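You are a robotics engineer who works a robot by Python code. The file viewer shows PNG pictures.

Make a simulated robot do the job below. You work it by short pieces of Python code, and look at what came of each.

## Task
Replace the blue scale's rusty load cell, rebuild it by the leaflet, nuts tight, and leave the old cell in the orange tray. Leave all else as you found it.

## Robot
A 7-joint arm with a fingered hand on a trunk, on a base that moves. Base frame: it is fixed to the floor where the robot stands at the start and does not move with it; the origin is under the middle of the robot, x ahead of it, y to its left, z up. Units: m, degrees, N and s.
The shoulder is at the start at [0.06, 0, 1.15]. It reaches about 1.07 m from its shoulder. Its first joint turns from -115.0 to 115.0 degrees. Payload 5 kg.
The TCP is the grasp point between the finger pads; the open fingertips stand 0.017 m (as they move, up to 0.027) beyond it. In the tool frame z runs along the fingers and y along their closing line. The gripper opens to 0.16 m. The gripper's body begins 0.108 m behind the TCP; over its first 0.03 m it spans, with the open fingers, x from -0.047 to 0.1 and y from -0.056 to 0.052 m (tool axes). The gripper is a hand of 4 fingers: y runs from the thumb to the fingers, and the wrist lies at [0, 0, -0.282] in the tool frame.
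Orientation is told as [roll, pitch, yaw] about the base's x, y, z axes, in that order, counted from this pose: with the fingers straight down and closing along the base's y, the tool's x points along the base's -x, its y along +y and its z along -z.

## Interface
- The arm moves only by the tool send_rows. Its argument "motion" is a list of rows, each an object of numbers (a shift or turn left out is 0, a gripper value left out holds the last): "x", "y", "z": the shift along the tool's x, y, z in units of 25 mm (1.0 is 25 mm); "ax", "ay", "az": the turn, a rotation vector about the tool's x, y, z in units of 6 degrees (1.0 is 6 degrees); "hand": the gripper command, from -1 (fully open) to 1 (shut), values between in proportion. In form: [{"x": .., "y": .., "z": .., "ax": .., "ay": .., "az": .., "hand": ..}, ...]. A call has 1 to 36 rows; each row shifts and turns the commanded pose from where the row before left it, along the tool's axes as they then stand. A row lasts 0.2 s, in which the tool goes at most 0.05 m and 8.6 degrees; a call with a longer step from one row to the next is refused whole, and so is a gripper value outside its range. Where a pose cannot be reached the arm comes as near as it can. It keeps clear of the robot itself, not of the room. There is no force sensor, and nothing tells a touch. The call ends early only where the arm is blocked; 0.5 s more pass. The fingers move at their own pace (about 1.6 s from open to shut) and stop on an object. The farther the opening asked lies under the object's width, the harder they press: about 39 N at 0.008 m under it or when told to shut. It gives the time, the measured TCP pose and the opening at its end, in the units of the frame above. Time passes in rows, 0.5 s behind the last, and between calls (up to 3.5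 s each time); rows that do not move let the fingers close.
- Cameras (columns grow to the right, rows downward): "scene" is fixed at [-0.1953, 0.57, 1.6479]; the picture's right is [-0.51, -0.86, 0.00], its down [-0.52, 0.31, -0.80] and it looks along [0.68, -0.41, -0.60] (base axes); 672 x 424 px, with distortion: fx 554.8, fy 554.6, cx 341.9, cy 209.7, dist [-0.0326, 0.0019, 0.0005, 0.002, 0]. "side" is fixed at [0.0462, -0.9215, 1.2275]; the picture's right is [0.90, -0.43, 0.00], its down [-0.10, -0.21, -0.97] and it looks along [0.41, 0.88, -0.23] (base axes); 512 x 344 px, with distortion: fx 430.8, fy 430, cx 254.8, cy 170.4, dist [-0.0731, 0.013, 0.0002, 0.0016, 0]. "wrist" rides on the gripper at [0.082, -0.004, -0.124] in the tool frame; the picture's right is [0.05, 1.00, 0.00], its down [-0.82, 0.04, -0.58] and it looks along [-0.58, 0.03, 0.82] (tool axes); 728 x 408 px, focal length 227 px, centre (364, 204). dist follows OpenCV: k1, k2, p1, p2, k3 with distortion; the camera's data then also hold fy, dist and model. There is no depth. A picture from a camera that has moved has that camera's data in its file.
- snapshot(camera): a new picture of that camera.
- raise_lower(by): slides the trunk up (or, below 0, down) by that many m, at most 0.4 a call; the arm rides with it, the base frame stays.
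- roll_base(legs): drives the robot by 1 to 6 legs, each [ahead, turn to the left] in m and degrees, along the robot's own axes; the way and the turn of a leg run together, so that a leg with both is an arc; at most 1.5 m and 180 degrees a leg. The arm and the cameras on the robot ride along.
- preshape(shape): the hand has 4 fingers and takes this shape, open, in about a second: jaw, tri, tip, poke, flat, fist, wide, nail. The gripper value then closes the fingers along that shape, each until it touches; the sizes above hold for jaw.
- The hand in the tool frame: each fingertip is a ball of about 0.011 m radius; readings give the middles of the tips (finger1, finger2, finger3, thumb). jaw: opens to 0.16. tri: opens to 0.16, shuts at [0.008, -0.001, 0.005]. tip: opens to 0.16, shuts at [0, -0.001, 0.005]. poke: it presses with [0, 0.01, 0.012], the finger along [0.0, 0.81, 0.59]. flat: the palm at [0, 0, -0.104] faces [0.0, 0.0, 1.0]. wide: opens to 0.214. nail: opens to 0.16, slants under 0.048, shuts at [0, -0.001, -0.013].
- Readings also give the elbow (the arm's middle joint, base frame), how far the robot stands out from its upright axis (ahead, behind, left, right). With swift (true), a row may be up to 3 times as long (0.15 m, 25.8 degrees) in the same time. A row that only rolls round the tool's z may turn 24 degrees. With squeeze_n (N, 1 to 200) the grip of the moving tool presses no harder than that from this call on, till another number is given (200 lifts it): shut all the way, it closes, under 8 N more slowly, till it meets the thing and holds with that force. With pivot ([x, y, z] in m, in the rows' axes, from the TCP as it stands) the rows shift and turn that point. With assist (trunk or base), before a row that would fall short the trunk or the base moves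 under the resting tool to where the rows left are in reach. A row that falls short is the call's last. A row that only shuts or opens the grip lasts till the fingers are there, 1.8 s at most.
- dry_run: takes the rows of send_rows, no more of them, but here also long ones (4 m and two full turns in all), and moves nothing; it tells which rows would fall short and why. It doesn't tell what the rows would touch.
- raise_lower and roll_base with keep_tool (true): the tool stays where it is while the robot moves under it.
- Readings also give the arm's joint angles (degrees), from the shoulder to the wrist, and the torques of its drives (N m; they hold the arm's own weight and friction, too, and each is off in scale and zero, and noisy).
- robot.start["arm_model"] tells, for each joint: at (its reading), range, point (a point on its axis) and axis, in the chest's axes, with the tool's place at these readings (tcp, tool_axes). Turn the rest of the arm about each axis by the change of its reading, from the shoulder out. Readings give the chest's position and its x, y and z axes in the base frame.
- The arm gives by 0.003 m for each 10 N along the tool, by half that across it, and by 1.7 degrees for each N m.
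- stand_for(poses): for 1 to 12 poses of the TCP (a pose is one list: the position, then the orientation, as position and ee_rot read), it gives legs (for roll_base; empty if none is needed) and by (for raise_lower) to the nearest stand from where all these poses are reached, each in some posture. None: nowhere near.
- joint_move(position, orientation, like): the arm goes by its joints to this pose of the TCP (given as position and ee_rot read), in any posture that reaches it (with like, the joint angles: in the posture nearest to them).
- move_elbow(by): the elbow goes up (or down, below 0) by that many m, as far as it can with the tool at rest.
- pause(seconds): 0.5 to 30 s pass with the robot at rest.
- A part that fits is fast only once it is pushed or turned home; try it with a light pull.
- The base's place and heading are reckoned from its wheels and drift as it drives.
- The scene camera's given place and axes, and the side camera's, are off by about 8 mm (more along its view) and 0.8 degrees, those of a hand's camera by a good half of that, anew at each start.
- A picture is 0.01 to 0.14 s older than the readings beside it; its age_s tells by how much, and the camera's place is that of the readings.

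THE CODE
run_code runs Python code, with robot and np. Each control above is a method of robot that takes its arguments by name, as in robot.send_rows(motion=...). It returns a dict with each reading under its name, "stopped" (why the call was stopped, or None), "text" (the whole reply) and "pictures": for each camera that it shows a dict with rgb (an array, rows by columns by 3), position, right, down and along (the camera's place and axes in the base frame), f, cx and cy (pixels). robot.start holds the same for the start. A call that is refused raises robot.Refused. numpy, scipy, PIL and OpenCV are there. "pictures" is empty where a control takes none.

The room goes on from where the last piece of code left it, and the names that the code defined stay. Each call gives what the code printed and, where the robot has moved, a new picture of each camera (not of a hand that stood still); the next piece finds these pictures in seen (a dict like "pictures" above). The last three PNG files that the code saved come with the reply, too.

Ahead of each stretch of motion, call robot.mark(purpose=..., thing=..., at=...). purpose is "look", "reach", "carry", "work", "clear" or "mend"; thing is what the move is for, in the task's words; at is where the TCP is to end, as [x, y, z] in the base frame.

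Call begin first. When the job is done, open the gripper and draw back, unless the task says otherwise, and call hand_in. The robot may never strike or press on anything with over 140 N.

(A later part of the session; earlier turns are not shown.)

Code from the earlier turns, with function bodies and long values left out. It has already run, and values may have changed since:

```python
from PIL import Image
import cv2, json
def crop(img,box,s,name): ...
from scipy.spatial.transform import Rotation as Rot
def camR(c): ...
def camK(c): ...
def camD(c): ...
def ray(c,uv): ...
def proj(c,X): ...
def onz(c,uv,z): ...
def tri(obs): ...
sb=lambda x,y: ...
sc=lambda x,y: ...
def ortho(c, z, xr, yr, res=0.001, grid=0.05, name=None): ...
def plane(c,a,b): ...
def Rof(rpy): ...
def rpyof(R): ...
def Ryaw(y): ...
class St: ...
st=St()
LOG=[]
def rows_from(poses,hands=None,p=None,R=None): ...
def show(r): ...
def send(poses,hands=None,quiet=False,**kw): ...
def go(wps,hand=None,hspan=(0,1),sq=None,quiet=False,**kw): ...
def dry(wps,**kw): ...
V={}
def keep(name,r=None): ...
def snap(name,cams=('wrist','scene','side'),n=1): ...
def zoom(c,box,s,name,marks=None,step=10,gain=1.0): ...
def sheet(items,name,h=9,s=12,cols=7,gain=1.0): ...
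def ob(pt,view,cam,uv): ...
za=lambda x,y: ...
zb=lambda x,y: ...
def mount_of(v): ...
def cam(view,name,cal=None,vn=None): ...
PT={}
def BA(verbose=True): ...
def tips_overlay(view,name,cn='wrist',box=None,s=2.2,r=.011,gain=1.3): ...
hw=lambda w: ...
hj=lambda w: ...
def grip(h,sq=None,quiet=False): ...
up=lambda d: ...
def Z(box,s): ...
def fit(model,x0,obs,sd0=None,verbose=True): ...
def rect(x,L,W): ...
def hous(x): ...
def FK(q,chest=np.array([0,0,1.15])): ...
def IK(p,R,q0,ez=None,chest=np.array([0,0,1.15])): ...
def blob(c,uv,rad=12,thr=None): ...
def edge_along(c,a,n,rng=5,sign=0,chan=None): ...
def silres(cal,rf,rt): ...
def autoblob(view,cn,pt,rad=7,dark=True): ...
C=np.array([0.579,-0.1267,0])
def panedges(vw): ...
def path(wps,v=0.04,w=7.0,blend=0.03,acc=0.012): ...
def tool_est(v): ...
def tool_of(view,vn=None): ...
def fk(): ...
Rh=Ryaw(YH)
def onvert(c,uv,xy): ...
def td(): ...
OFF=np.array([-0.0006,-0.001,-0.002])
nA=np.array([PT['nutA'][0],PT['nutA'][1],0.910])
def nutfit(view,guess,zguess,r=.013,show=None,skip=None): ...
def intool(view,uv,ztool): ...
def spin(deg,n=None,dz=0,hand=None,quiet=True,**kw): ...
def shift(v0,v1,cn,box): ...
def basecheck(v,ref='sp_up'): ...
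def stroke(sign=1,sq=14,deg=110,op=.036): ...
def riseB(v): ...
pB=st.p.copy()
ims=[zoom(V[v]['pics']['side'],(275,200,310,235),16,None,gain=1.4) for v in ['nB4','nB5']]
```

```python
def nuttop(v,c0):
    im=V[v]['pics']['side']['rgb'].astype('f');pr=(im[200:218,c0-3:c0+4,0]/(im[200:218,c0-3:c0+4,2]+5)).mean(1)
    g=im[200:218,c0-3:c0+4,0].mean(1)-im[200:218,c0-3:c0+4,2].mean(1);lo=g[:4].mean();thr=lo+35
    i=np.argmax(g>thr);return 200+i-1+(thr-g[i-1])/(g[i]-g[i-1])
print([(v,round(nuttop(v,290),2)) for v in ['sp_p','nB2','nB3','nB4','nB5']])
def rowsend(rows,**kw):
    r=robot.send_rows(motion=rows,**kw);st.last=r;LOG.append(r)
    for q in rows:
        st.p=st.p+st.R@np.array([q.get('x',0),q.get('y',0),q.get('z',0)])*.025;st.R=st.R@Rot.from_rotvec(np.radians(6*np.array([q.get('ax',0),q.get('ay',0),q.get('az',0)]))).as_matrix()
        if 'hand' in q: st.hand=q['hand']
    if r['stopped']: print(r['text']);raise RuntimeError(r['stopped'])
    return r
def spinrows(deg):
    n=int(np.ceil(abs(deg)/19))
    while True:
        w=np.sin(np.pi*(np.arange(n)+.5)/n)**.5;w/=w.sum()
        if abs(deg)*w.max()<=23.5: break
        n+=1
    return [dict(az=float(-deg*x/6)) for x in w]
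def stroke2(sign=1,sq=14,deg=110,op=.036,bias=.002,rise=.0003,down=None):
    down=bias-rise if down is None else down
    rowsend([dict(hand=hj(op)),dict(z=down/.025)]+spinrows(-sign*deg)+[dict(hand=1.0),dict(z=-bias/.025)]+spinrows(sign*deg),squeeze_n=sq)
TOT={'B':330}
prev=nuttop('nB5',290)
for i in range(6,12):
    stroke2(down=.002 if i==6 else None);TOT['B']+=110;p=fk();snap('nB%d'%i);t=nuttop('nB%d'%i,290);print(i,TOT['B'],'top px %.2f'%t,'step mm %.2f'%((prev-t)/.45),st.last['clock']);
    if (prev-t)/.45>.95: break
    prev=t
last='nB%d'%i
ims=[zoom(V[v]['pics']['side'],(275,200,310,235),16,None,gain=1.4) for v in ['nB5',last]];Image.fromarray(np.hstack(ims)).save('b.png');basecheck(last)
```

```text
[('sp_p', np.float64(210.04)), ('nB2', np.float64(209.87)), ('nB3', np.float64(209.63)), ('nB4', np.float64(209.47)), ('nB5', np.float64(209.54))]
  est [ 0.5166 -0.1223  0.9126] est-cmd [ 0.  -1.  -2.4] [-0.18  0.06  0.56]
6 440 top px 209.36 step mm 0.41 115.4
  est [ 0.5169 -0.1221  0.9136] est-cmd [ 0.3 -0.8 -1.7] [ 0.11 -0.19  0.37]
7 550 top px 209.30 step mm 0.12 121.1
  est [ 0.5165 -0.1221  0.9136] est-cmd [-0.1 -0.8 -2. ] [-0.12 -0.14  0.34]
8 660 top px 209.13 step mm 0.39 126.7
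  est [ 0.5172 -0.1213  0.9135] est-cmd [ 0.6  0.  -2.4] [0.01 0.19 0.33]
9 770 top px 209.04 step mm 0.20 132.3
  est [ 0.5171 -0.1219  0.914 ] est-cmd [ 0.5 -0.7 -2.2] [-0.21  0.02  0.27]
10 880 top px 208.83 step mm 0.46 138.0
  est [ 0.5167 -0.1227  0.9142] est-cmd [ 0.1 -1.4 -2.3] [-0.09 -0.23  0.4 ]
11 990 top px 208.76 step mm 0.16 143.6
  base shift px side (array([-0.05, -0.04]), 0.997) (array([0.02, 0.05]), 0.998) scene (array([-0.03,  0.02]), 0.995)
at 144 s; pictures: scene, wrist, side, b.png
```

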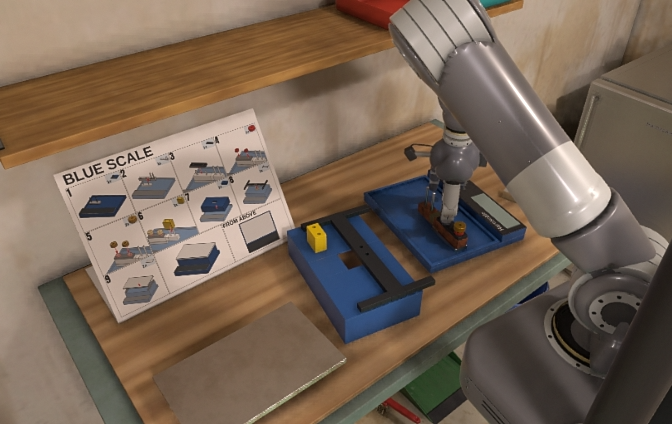

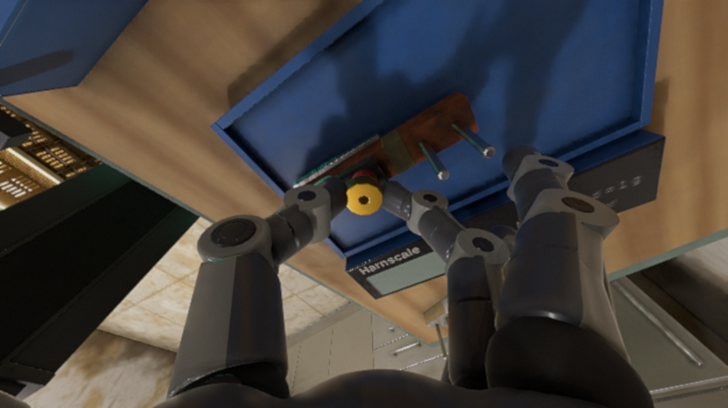

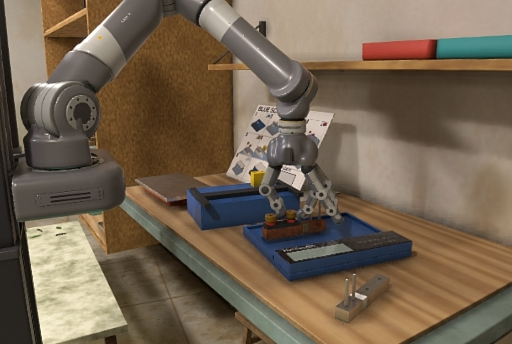

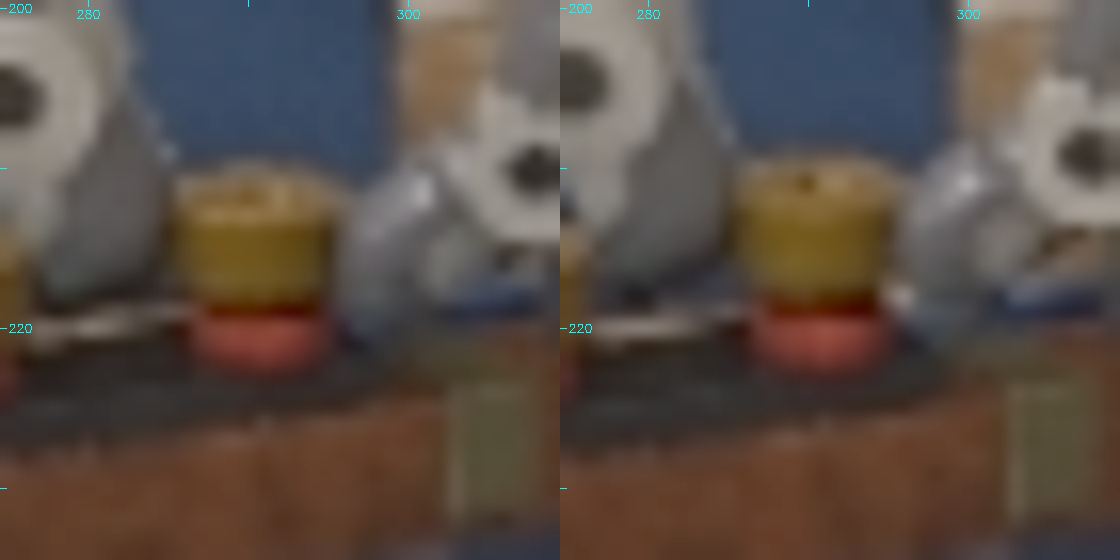

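```python
prev=nuttop(last,290)
for i in range(12,18):
    stroke2(bias=.003,down=.0017 if i==12 else None);TOT['B']+=110;p=fk();snap('nB%d'%i);t=nuttop('nB%d'%i,290);print(i,TOT['B'],'top px %.2f'%t,'step mm %.2f'%((prev-t)/.45),st.last['clock'],st.last['joint torques'][1:3]);
    if (prev-t)/.45>.8: break
    prev=t
last='nB%d'%i
ims=[zoom(V[v]['pics']['side'],(275,200,310,235),16,None,gain=1.4) for v in ['nB11',last]];Image.fromarray(np.hstack(ims)).save('b.png');basecheck(last)
```

```text
est [ 0.517  -0.1224  0.9161] est-cmd [ 0.4 -1.1 -1.7] [-0.18 -0.02  0.61]
12 1100 top px 208.58 step mm 0.40 149.2 [-17.28, -11.26]
  est [ 0.5166 -0.1228  0.9156] est-cmd [ 0.  -1.5 -2.5] [-0.19  0.01  0.07]
13 1210 top px 208.48 step mm 0.21 154.9 [-17.86, -13.23]
  est [ 0.5166 -0.1219  0.9159] est-cmd [-0.  -0.7 -2.5] [-0.17 -0.06  0.32]
14 1320 top px 208.21 step mm 0.60 160.5 [-17.17, -13.84]
  est [ 0.5162 -0.1227  0.918 ] est-cmd [-0.4 -1.5 -0.7] [-0.16 -0.14  0.36]
15 1430 top px 208.19 step mm 0.06 165.7 [-16.2, -12.56]
  est [ 0.5164 -0.1223  0.9181] est-cmd [-0.2 -1.  -0.9] [ 0.3   0.04 -0.05]
16 1540 top px 207.22 step mm 2.15 171.7 [-15.45, -12.25]
  base shift px side (array([-0.06, -0.05]), 0.997) (array([0.02, 0.01]), 0.997) scene (array([-0.03,  0.06]), 0.995)
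at 172 s; pictures: scene, wrist, side, b.png
```

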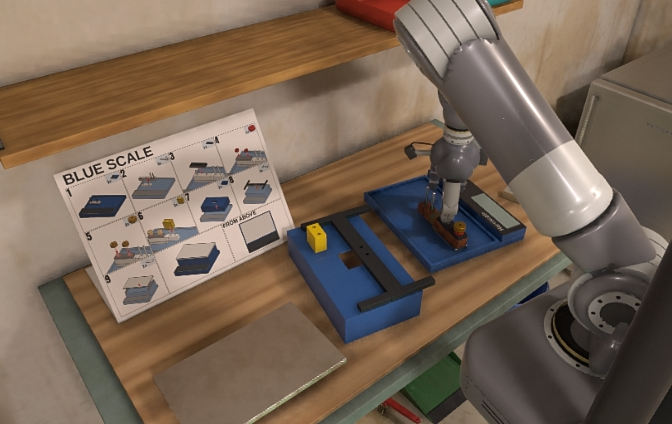

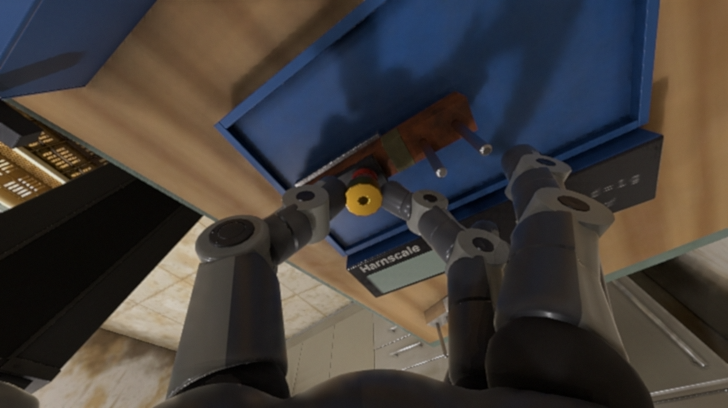

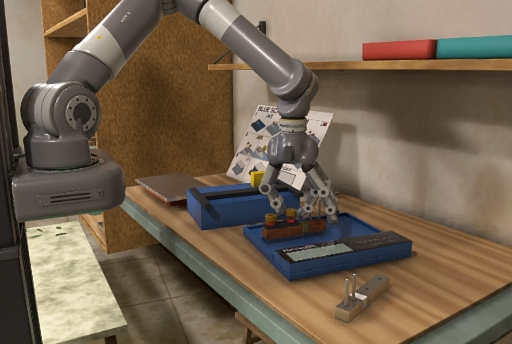

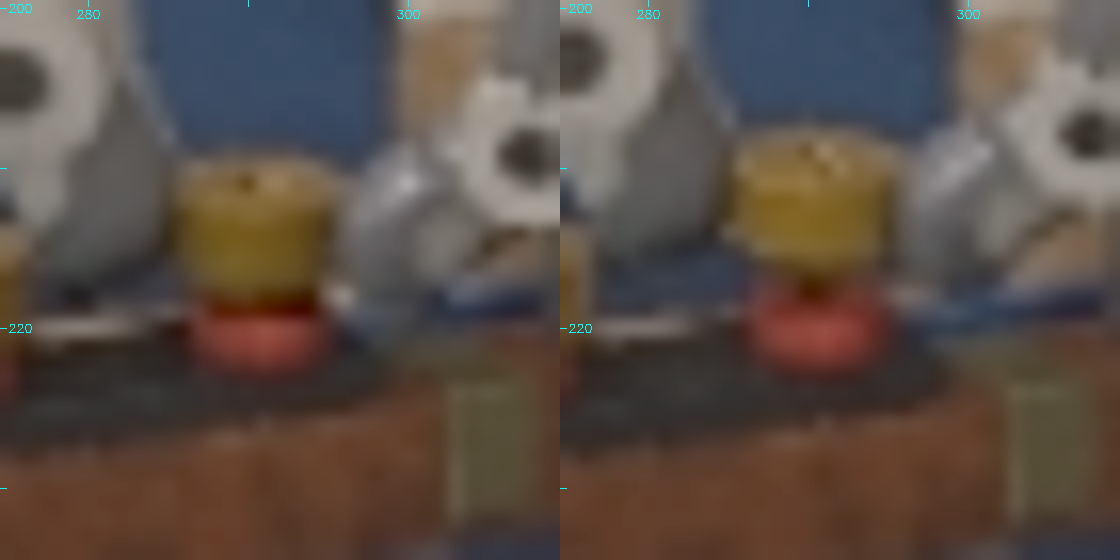

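```python
pNB=np.array([0.379,-0.155,0.8485])
robot.mark(purpose='carry',thing='inner brass nut',at=pNB.tolist())
p0=st.p.copy()
go([(p0+up(.012),st.R,.008),(p0+up(.045),Ryaw(222),.025),(pNB-OFF+up(.10),Ryaw(185),.035),(pNB-OFF+up(.04),Rh,.03),(pNB-OFF+up(.004),Rh,.015)],blend=.025);fk();td();snap('nB_p0')
zoom(V['nB_p0']['pics']['side'],(205,200,305,290),10,'a.png',gain=1.4);
```

```text
t 175.0 pos [0.3784, -0.1545, 0.8526] rot [-0.2, 0.0, 176.1] w 0.0213 stopped None
  err mm [-1.2 -0.5 -1.9] q [-35.3, 50.9, -68.9, 137.8, 58.1, 57.5, -10.1] tq [1.89, -13.36, -12.4, -2.84, 0.02, -0.3, -0.17]
  est [ 0.3784 -0.1544  0.8529] est-cmd [-1.2 -0.4 -1.6] [ 0.16 -0.05  0.11]
  f2 [0.0005 0.0185 0.0061] thumb [ 0.0006 -0.0228  0.0033] gap 0.0187 idle [0.0944 0.0046]
at 175 s; pictures: scene, wrist, side, a.png
```

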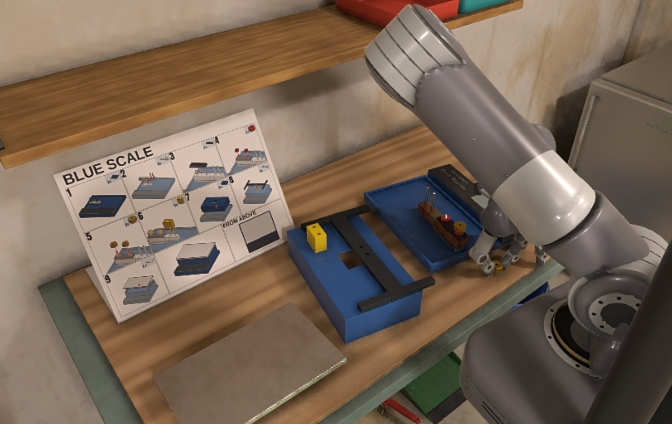

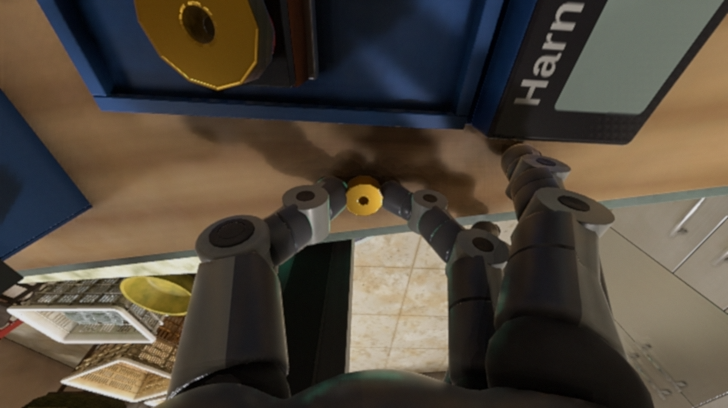

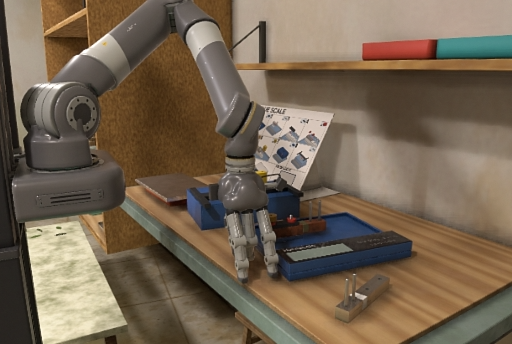

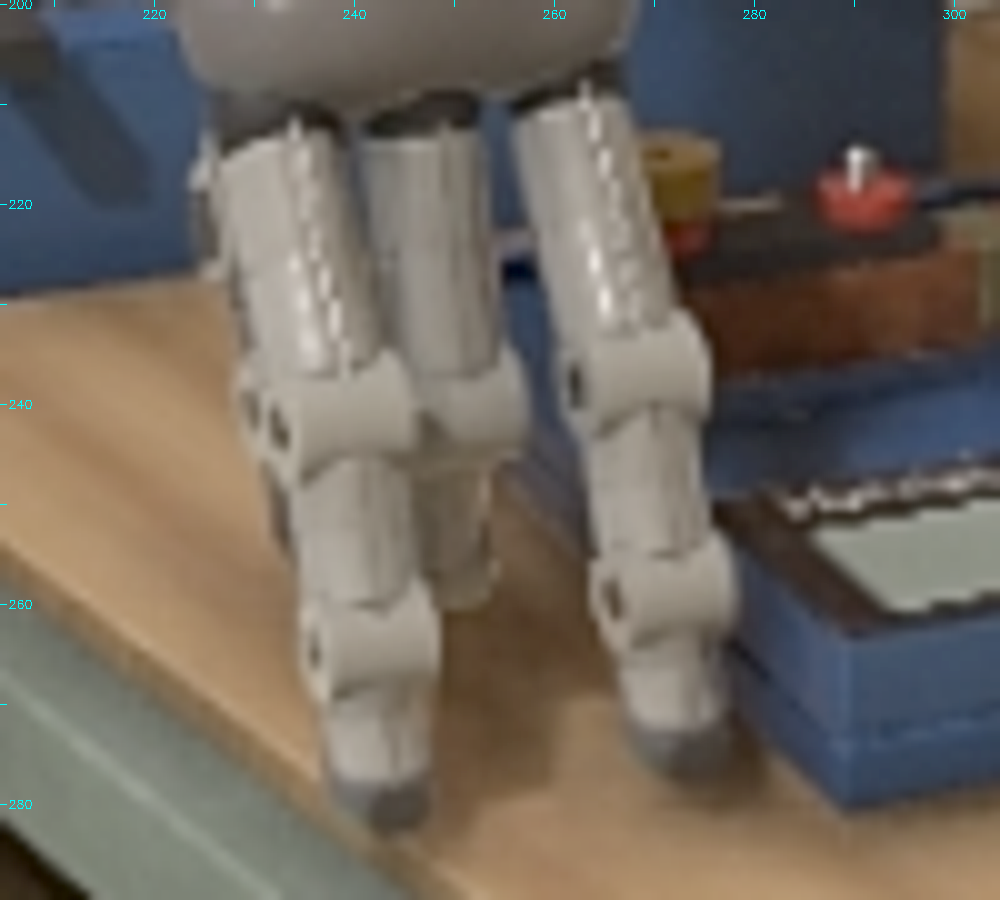

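```python
go([(pNB-OFF-up(.001),Rh,.004)]);fk();snap('nB_p1')
robot.mark(purpose='clear',thing='inner brass nut',at=(pNB+up(.06)).tolist())
grip(hj(.038),quiet=True);snap('nB_p2')
robot.mark(purpose='reach',thing='outer brass nut',at=nA.tolist())
YA0=23
go([(pNB-OFF+up(.05),Rh,.025),(pNB-OFF+np.array([.02,.01,.115]),Ryaw(150),.03),(nA-OFF+up(.055),Ryaw(55),.03),(nA-OFF+up(.03),Ryaw(YA0),.02)],blend=.02,w=8.2);fk();td();snap('nA0')
uv=nutfit('nA0',nA,.9113);print(uv,onz(cam('nA0','wrist'),uv,.9113),nA)
w=cam('nA0','wrist');zoom(w,(270,90,470,260),6,'a.png',proj(w,[PT['nutA'],PT['nutB']]),gain=1.4);
```

```text
t 175.6 pos [0.3789, -0.1539, 0.8512] rot [-0.2, 0.1, 176.0] w 0.0217 stopped None
  err mm [-0.7  0.1  1.7] q [-35.0, 51.1, -68.5, 137.8, 58.6, 57.4, -10.4] tq [1.16, -12.8, -10.1, -2.44, 0.26, -0.38, -0.18]
  est [ 0.3785 -0.154   0.8511] est-cmd [-1.1 -0.   1.6] [ 0.19 -0.11  0.05]
t 182.2 pos [0.4661, -0.1181, 0.9417] rot [0.0, -0.1, 22.8] w 0.0383 stopped None
  err mm [-0.8894 -0.4469 -0.3   ] q [-47.1, 87.5, -99.8, 125.2, 41.9, 119.2, 128.1] tq [0.78, -15.97, -18.61, -1.1, -0.07, -0.14, 0.01]
  est [ 0.4664 -0.1182  0.9415] est-cmd [-0.6 -0.6 -0.5] [ 0.08 -0.08 -0.24]
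  f2 [-0.0003  0.0298  0.0052] thumb [-0.0003 -0.0325  0.0039] gap 0.0397 idle [ 0.1216 -0.0114]
[362.688  178.2408] [ 0.4673 -0.1187  0.9113] [ 0.4664 -0.1187  0.91  ]
at 182 s; pictures: scene, wrist, side, a.png
```

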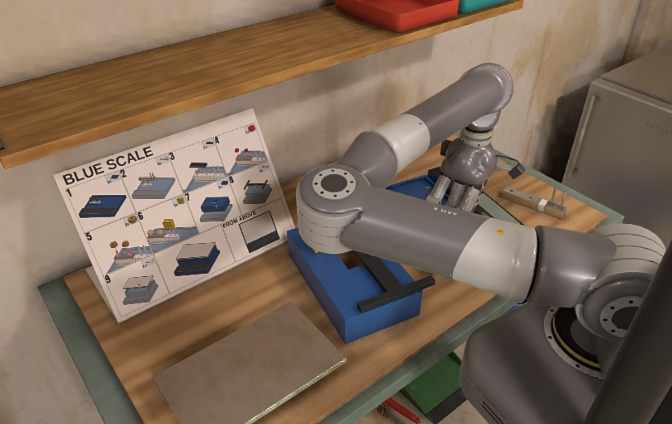

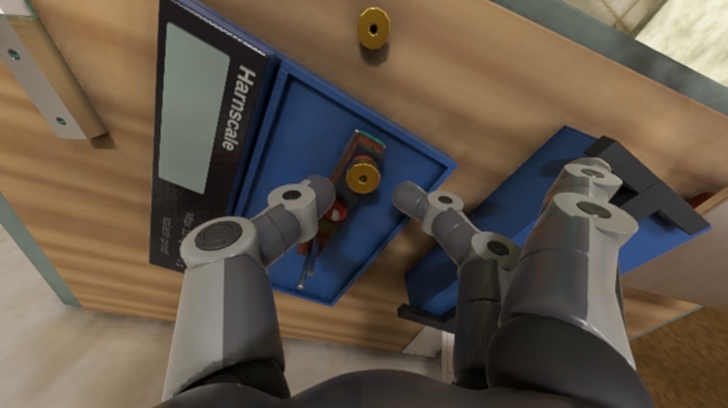

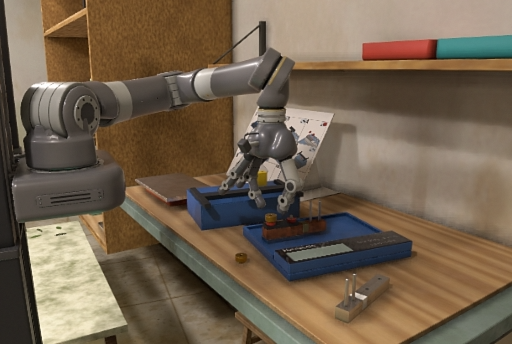

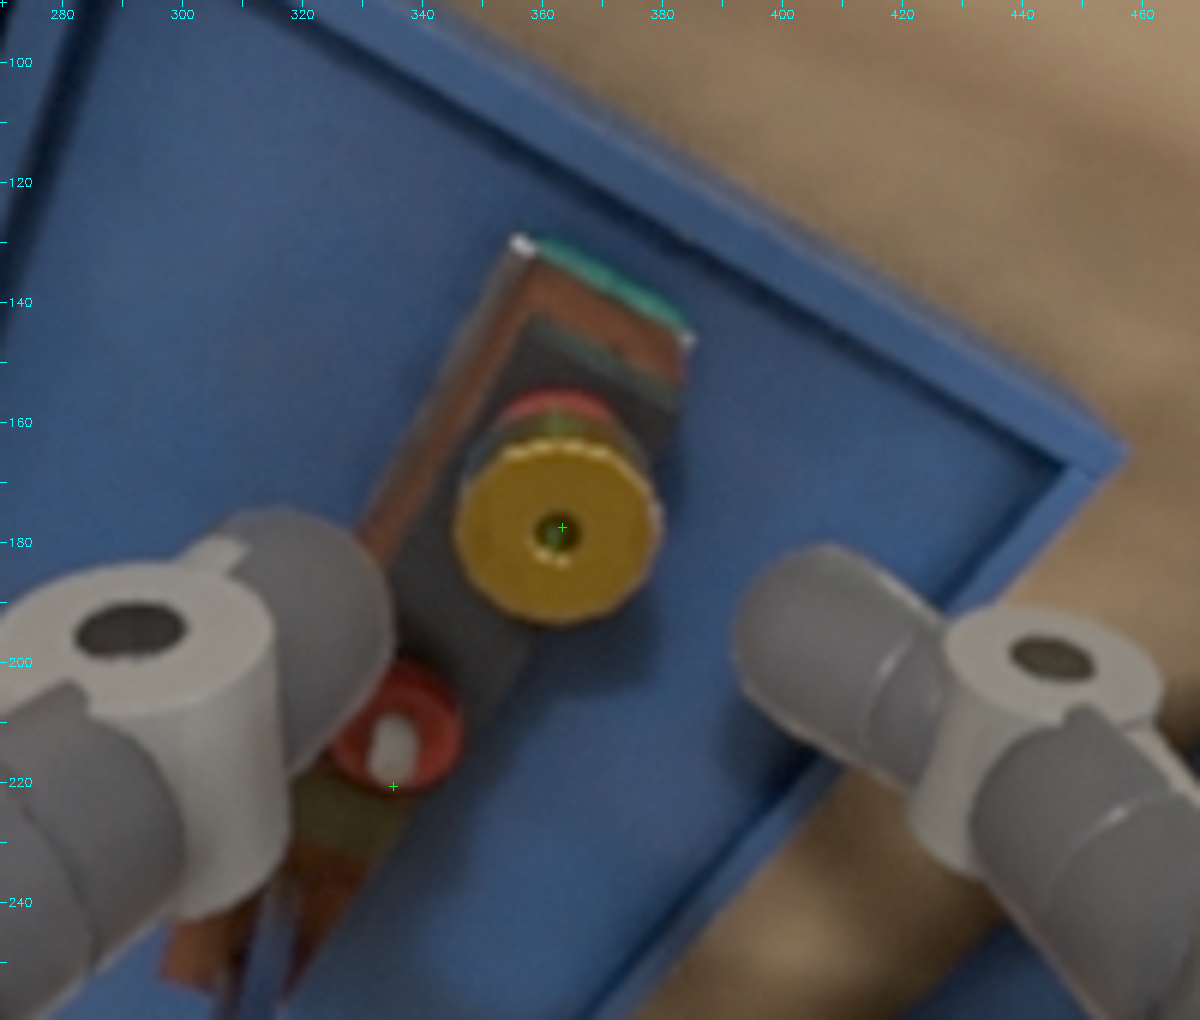

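```python
pA=np.array([0.4672,-0.1180,0.9122])
go([(pA,Ryaw(YA0),.012)],hand=hj(.034));fk()
robot.mark(purpose='work',thing='outer brass nut',at=nA.tolist())
rowsend([dict(hand=1.0)]+spinrows(208),squeeze_n=30);TOT['A']=208;fk();td();snap('nA1')
t0=nuttop('sp_p',270);print('top',t0,nuttop('nA1',270));basecheck('nA1')
stroke2(deg=208,op=.034,bias=0,rise=.0006);TOT['A']+=208;fk();td();snap('nA2');print(nuttop('nA2',270));basecheck('nA2')
ims=[zoom(V[v]['pics']['side'],(255,200,310,235),16,None,gain=1.4) for v in ['nA1','nA2']];Image.fromarray(np.hstack(ims)).save('b.png')
```

```text
t 183.4 pos [0.4668, -0.1173, 0.9094] rot [0.2, 0.0, 23.1] w 0.0336 stopped None
  err mm [-0.4  0.7 -2.8] q [-47.1, 91.0, -96.9, 125.8, 46.6, 118.6, 128.1] tq [0.8, -16.33, -18.88, 0.22, 0.0, 0.05, -0.05]
  est [ 0.4669 -0.1181  0.9098] est-cmd [-0.3 -0.1 -2.4] [0.11 0.07 0.04]
  est [ 0.4714 -0.1205  0.9141] est-cmd [ 4.2 -2.5  1.9] [-0.04 -0.29 -0.01]
  f2 [0.0005 0.0092 0.0068] thumb [-0.0001 -0.0064  0.0016] gap -0.0070 idle [ 0.1101 -0.003 ]
top 212.40837705135345 198.47674429416656
Traceback (most recent call last):
  File "code59", line 6, in <module>
    t0=nuttop('sp_p',270);print('top',t0,nuttop('nA1',270));basecheck('nA1')
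                                                            ~~~~~~~~~^^^^^^^
  File "code52", line 7, in basecheck
    print('  base shift px side',shift(ref,v,'side',(282,255,312,284)),shift(ref,v,'side',(392,230,418,262)),'scene',shift(ref,v,'scene',(420,256,446,276)))
                                                                                                                     ~~~~~^^^^^^^^^^^^^^^^^^^^^^^^^^^^^^^^^
  File "code52", line 5, in shift
    cc,M=cv2.findTransformECC(a[y0:y1,x0:x1].copy(),b,M,cv2.MOTION_TRANSLATION,(3,100,1e-6),None,1);return (M[:,2]-(x0,y0)).round(2),round(cc,3)
         ~~~~~~~~~~~~~~~~~~~~^^^^^^^^^^^^^^^^^^^^^^^^^^^^^^^^^^^^^^^^^^^^^^^^^^^^^^^^^^^^^^^^^^^^^^
cv2.error: OpenCV(4.12.0) /io/opencv/modules/video/src/ecc.cpp:589: error: (-7:Iterations do not converge) The algorithm stopped before its convergence. The correlation is going to be minimized. Images may be uncorrelated or non-overlapped in function 'findTransformECC'
at 187 s; pictures: scene, wrist, side
```

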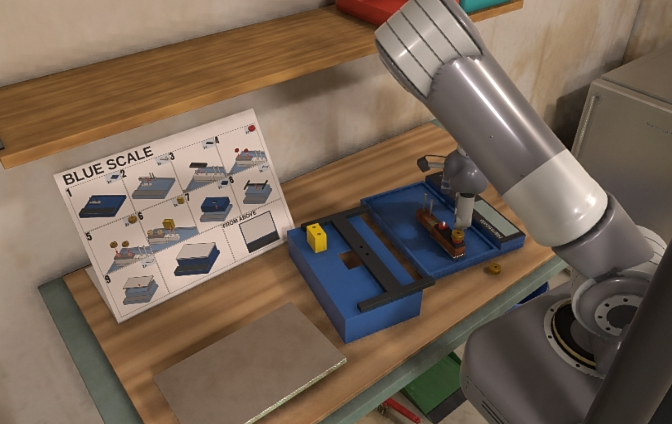

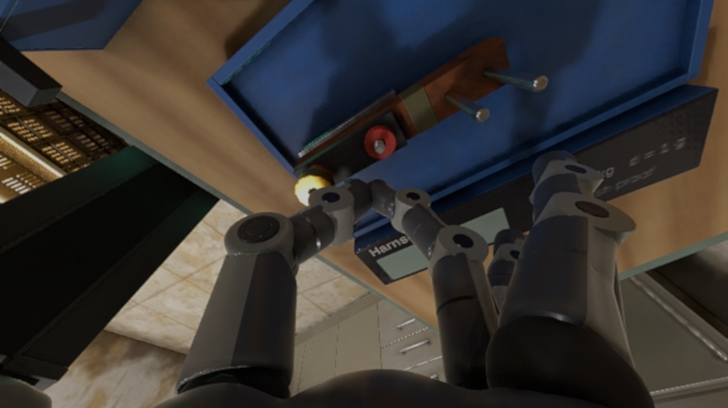

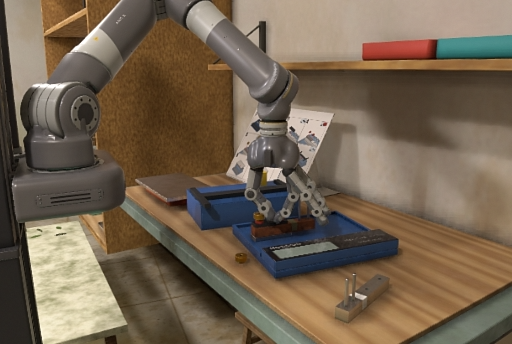

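```python
print(st.last['text'])
zoom(V['nA1']['pics']['side'],(225,175,415,285),7,'a.png',gain=1.4);zoom(V['nA1']['pics']['wrist'],(190,0,730,300),3,'b.png',gain=1.5);zoom(V['nA1']['pics']['scene'],(350,160,540,300),7,'c.png',gain=1.4);
```

```text
clock: 186.9
position: [0.4709, -0.1199, 0.9139]
ee_rot: [0.2, 0.2, -129.0]
gripper_width: 0.0
shape: tip
fingertips: [[0.0304, 0.1101, -0.003], [0.0005, 0.0092, 0.0068], [-0.0303, 0.1087, -0.0029], [-0.0001, -0.0064, 0.0016]]
joint angles: [-41.8, 45.2, -70.8, 125.2, 40.1, 62.2, -42.0]
joint torques: [-0.2, -12.0, -6.6, 0.36, -1.2, 2.28, -0.11]
elbow: [0.2997, 0.1605, 1.4112]
joints allow a turn about the tool's z of: [270.0, -220.0]
trunk travel left (down, up): [-0.759, 0.231]
robot x, y, heading: [0.0042, -0.0, -0.1]
stands out: [0.593, 0.302, 0.345, 0.345]
chest position: [0.0008, -0.0009, 1.1496]
chest axes: [[1.0, -0.0005, -0.0005], [0.0005, 1.0, 0.0004], [0.0005, -0.0004, 1.0]]
at 187 s; pictures: a.png, b.png, c.png
```

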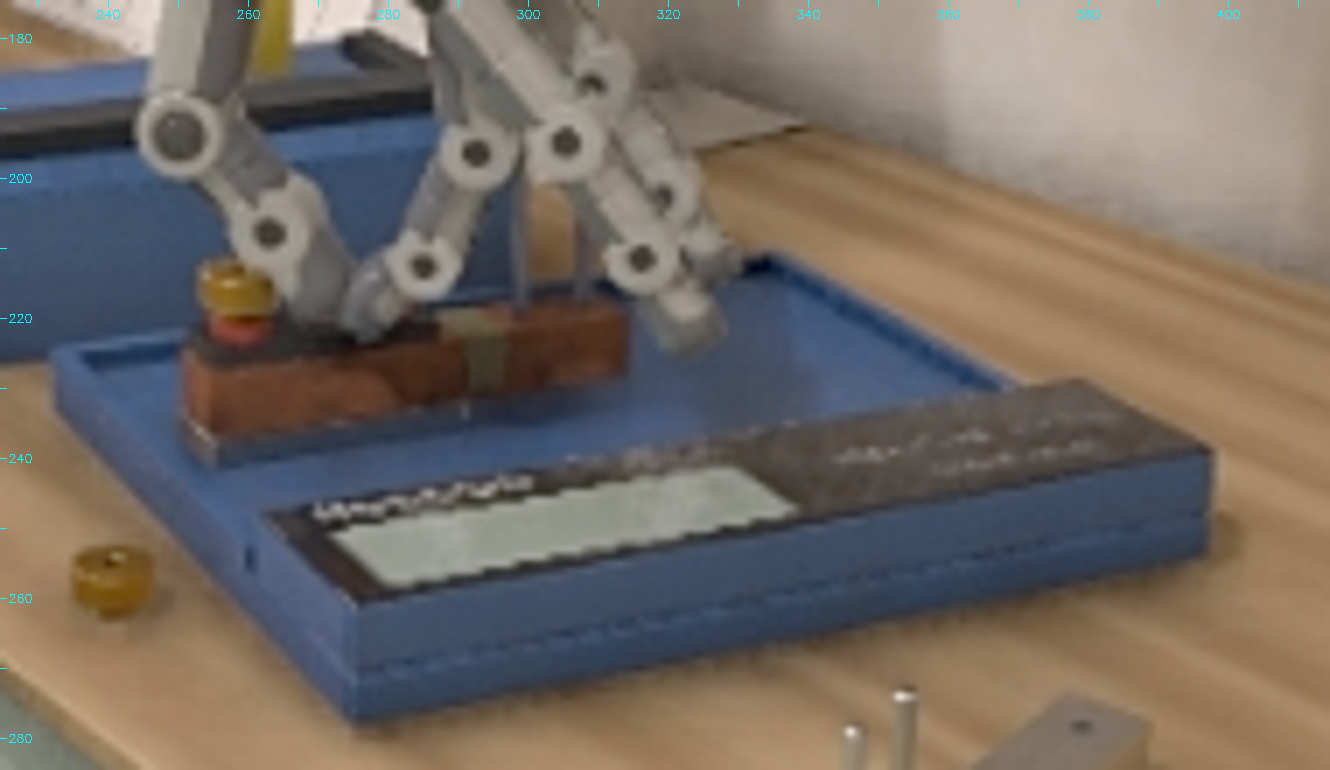

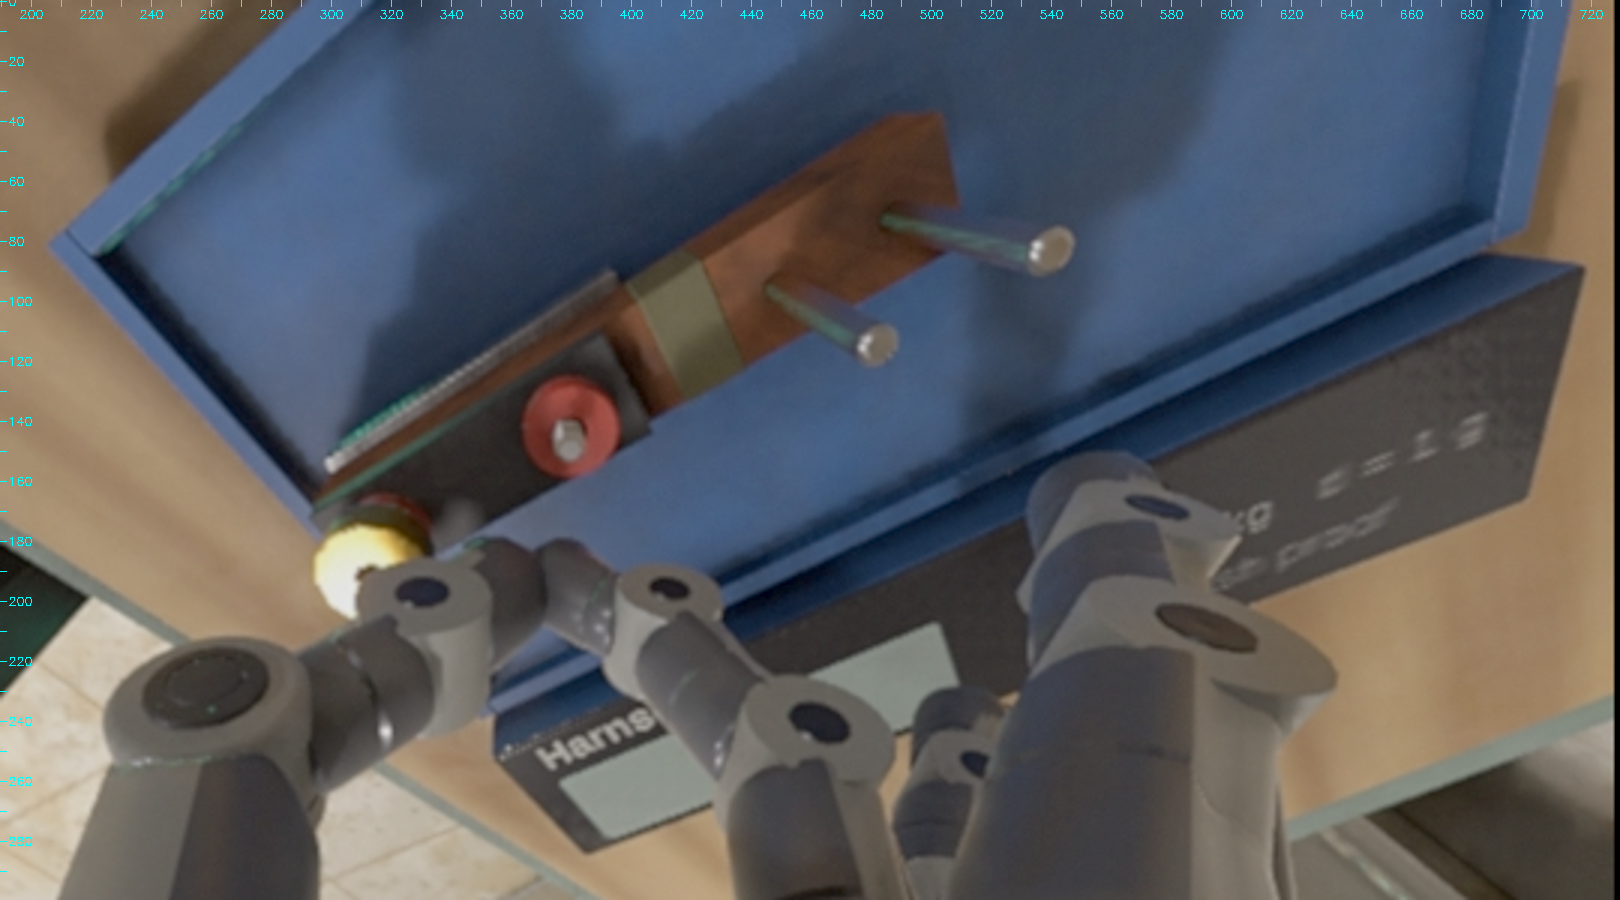

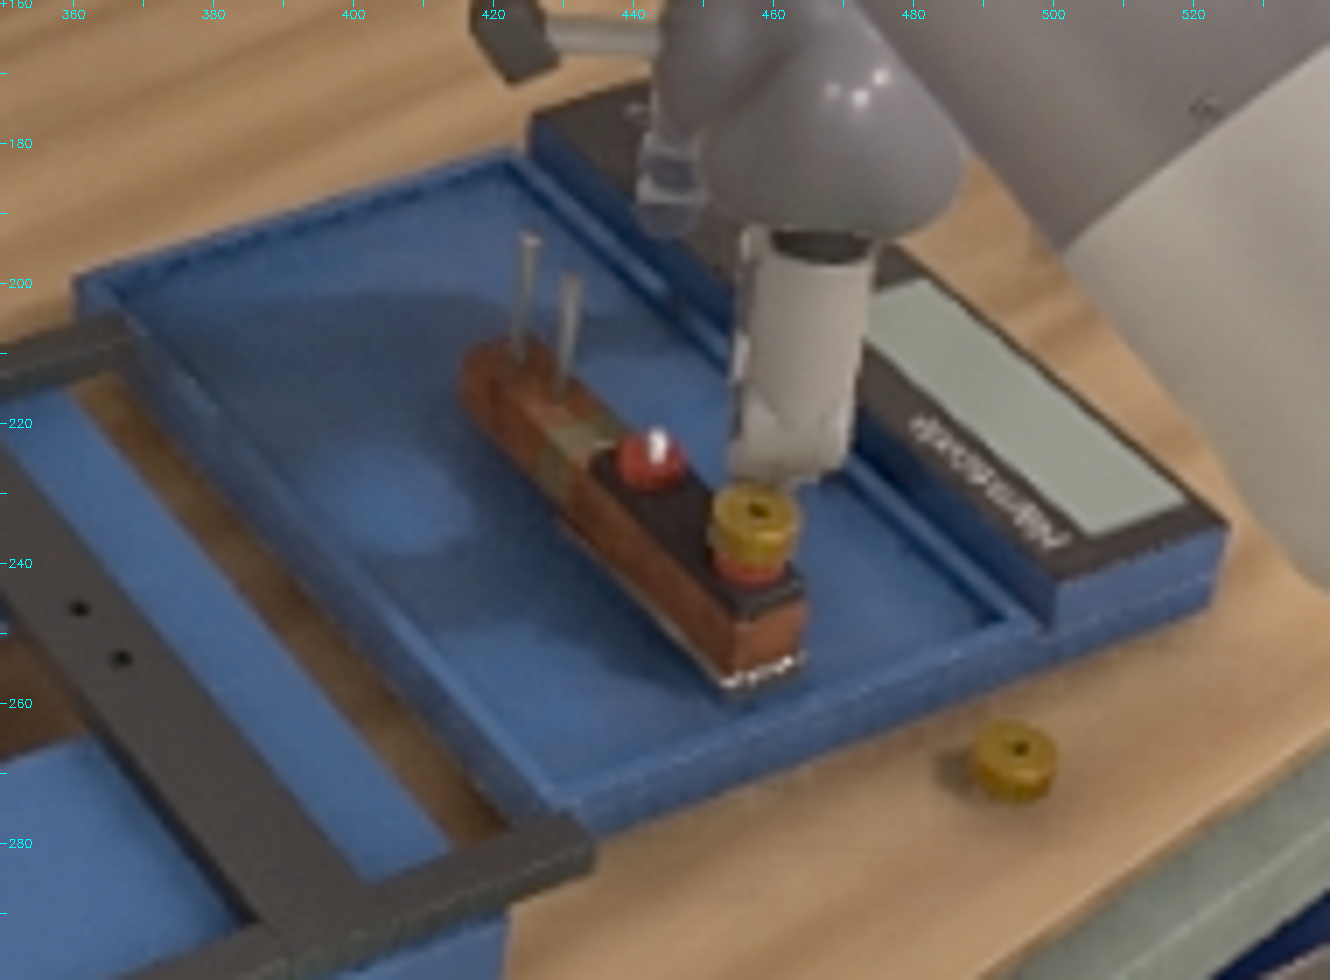

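```python
robot.mark(purpose='mend',thing='outer brass nut',at=[0.445,-0.10,0.945])
p0=st.p.copy();R231=Ryaw(231)
go([(p0+np.array([.007,-.005,.008]),R231,.006),(p0+np.array([.005,-.003,.035]),R231,.015),((0.446,-0.099,0.947),R231,.015)],hand=hj(.038),hspan=(.45,1),blend=.008);fk();snap('m0')
zoom(V['m0']['pics']['wrist'],(190,0,730,300),3,'b.png',gain=1.5);zoom(V['m0']['pics']['side'],(225,175,415,285),7,'a.png',gain=1.4);
```

```text
t 188.8 pos [0.4458, -0.1002, 0.9462] rot [0.2, 0.0, -129.2] w 0.038 stopped None
  err mm [-0.2 -1.2 -0.8] q [-50.7, 41.1, -78.3, 129.5, 35.3, 63.4, -39.0] tq [0.98, -11.32, -11.81, -5.1, -0.04, -0.05, -0.01]
  est [ 0.4456 -0.1003  0.9463] est-cmd [-0.4 -1.3 -0.7] [-0.16 -0.19 -0.2 ]
at 189 s; pictures: scene, wrist, side, b.png, a.png
```

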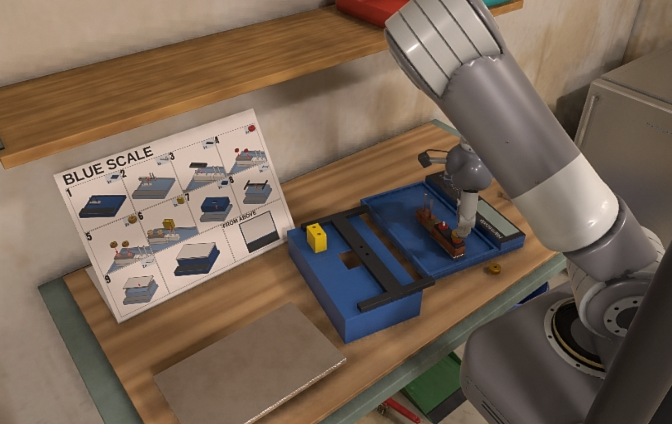

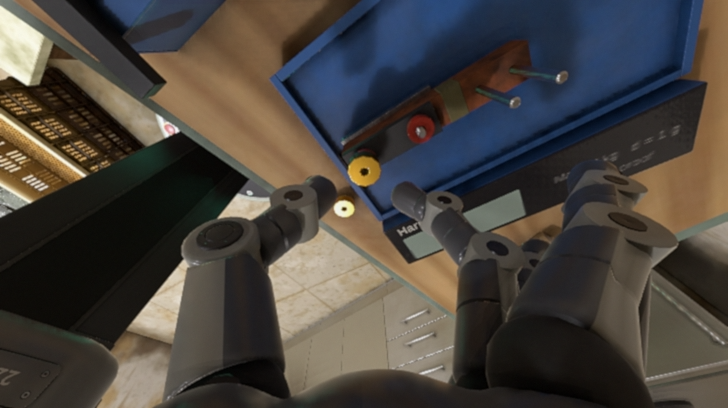

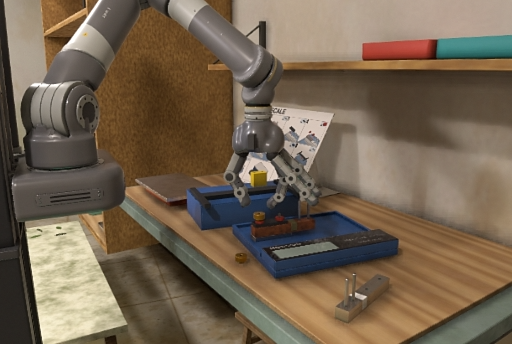

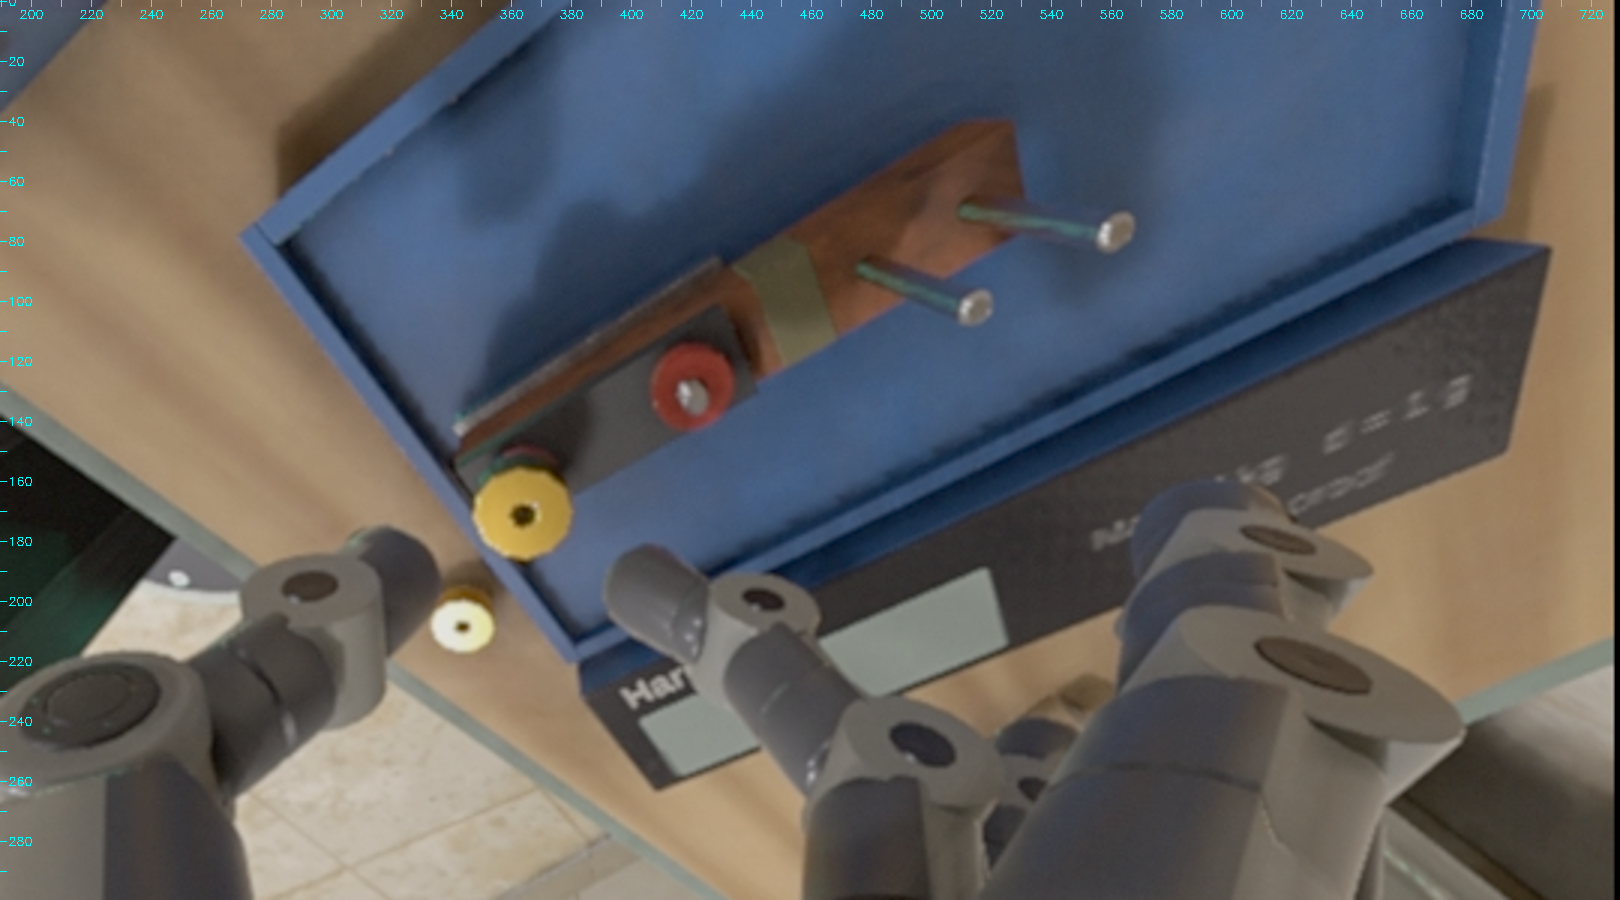

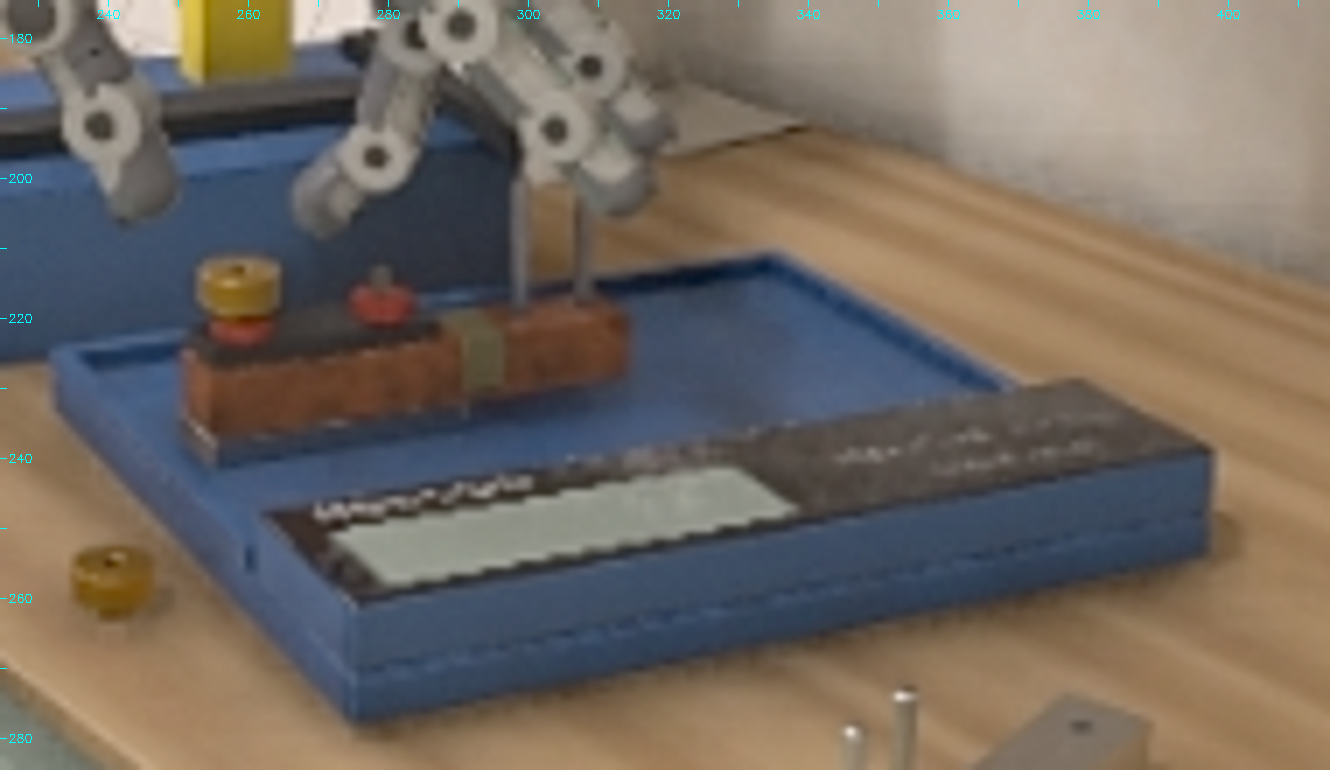

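```python
zw=Z((190,0),3);zs=Z((225,175),7);zc=Z((350,160),7)
M={'nutA':((524,515),None,(239,270),(758,511)),'studB':((693,400),(569,443),(381,270),(659,433)),'pin-':((975,307),(878,345),(519,181),(572,279)),'pin+':((1116,231),(1052,250),None,(532,236)),'rim-+':((241,235),(49,244),(49,352),(561,815)),'btop+-':((1508,450),(1529,496),(1214,450),None),'btop--':((657,791),(584,855),(358,606),(1230,522)),'dispA':((1009,645),(960,690),(800,512),(925,278)),'dispB':((987,567),(939,620),(738,467),None),'pnl++':((1551,246),(1586,265),(1076,378),(528,118)),'rim+-':((1503,215),(1528,228),None,(512,146)),'plate++':((724,303),(603,331),None,(588,457)),'plate+-':((759,390),(654,431),None,None),'washB':((693,388),(571,428),(382,293),(653,455)),'rim++':(None,None,(770,252),(73,277))}
Q={}
for n,(a,b,c,d) in M.items():
    o=[(cam(v,cn),z(*uv)) for (v,cn,z),uv in zip([('m0','wrist',zw),('nA1','wrist',zw),('m0','side',zs),('nA1','scene',zc)],(a,b,c,d)) if uv]
    Q[n],e=tri(o);print(n,Q[n],e)
A=np.array([PT[k][:2] for k in ['rim-+','base top+x-y','base top -x-y','dispA','dispB','nutA']]);B=np.array([Q[k][:2] for k in ['rim-+','btop+-','btop--','dispA','dispB','nutA']])
def rigid2(A,B):
    a,b=A.mean(0),B.mean(0);H=(A-a).T@(B-b);th=np.arctan2(H[0,1]-H[1,0],H[0,0]+H[1,1]);R=np.array([[np.cos(th),-np.sin(th)],[np.sin(th),np.cos(th)]]);return np.degrees(th),R,b-R@a
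th,R2,t2=rigid2(A,B);print(th,'centre moved',R2@C[:2]+t2-C[:2],((A@R2.T+t2-B)*1000).round(1))
uv=nutfit('m0',Q['nutA'],.9115);print(uv,onz(cam('m0','wrist'),uv,.9115))
```

```text
nutA [ 0.4474 -0.0977  0.912 ] [0.0006, 0.0005, 0.0004]
studB [ 0.4976 -0.1005  0.9056] [0.0004, 0.0006, 0.0001, 0.001]
pin- [ 0.5485 -0.1051  0.9312] [0.0009, 0.0006, 0.0013, 0.0005]
pin+ [ 0.5735 -0.1077  0.9312] [0.0002, 0.0001, 0.0002]
rim-+ [ 0.4182 -0.0053  0.8572] [0.0015, 0.0009, 0.001, 0.0021]
btop+- [ 0.6952 -0.2784  0.872 ] [0.0005, 0.0006, 0.001]
btop-- [ 0.403  -0.2594  0.8712] [0.0006, 0.0013, 0.0012, 0.0006]
dispA [ 0.5494 -0.2627  0.8721] [0.0021, 0.0029, 0.0006, 0.0013]
dispB [ 0.5529 -0.2255  0.8721] [0.0, 0.0003, 0.0004]
pnl++ [ 0.6987 -0.2107  0.8717] [0.0013, 0.0015, 0.0005, 0.0024]
rim+- [ 0.7184 -0.2203  0.842 ] [0.0005, 0.0005, 0.0007]
plate++ [ 0.5151 -0.09    0.8886] [0.0006, 0.0005, 0.0001]
plate+- [ 0.5128 -0.1122  0.8954] [0.0001, 0.0001]
washB [ 0.4985 -0.1006  0.8971] [0.0008, 0.0003, 0.0006, 0.0008]
rim++ [ 0.711  -0.024   0.8583] [0.0009, 0.0009]
0.349389106873026 centre moved [-0.019   0.0215] [[ 0.9 -0.1]
 [-0.5  0.4]
 [ 0.  -0.8]
 [ 0.3 -1.4]
 [-0.7  2.1]
 [-0.1 -0.1]]
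[363.9422 171.3744] [ 0.4475 -0.0981  0.9115]
at 189 s; pictures: none, as the robot has not moved
```

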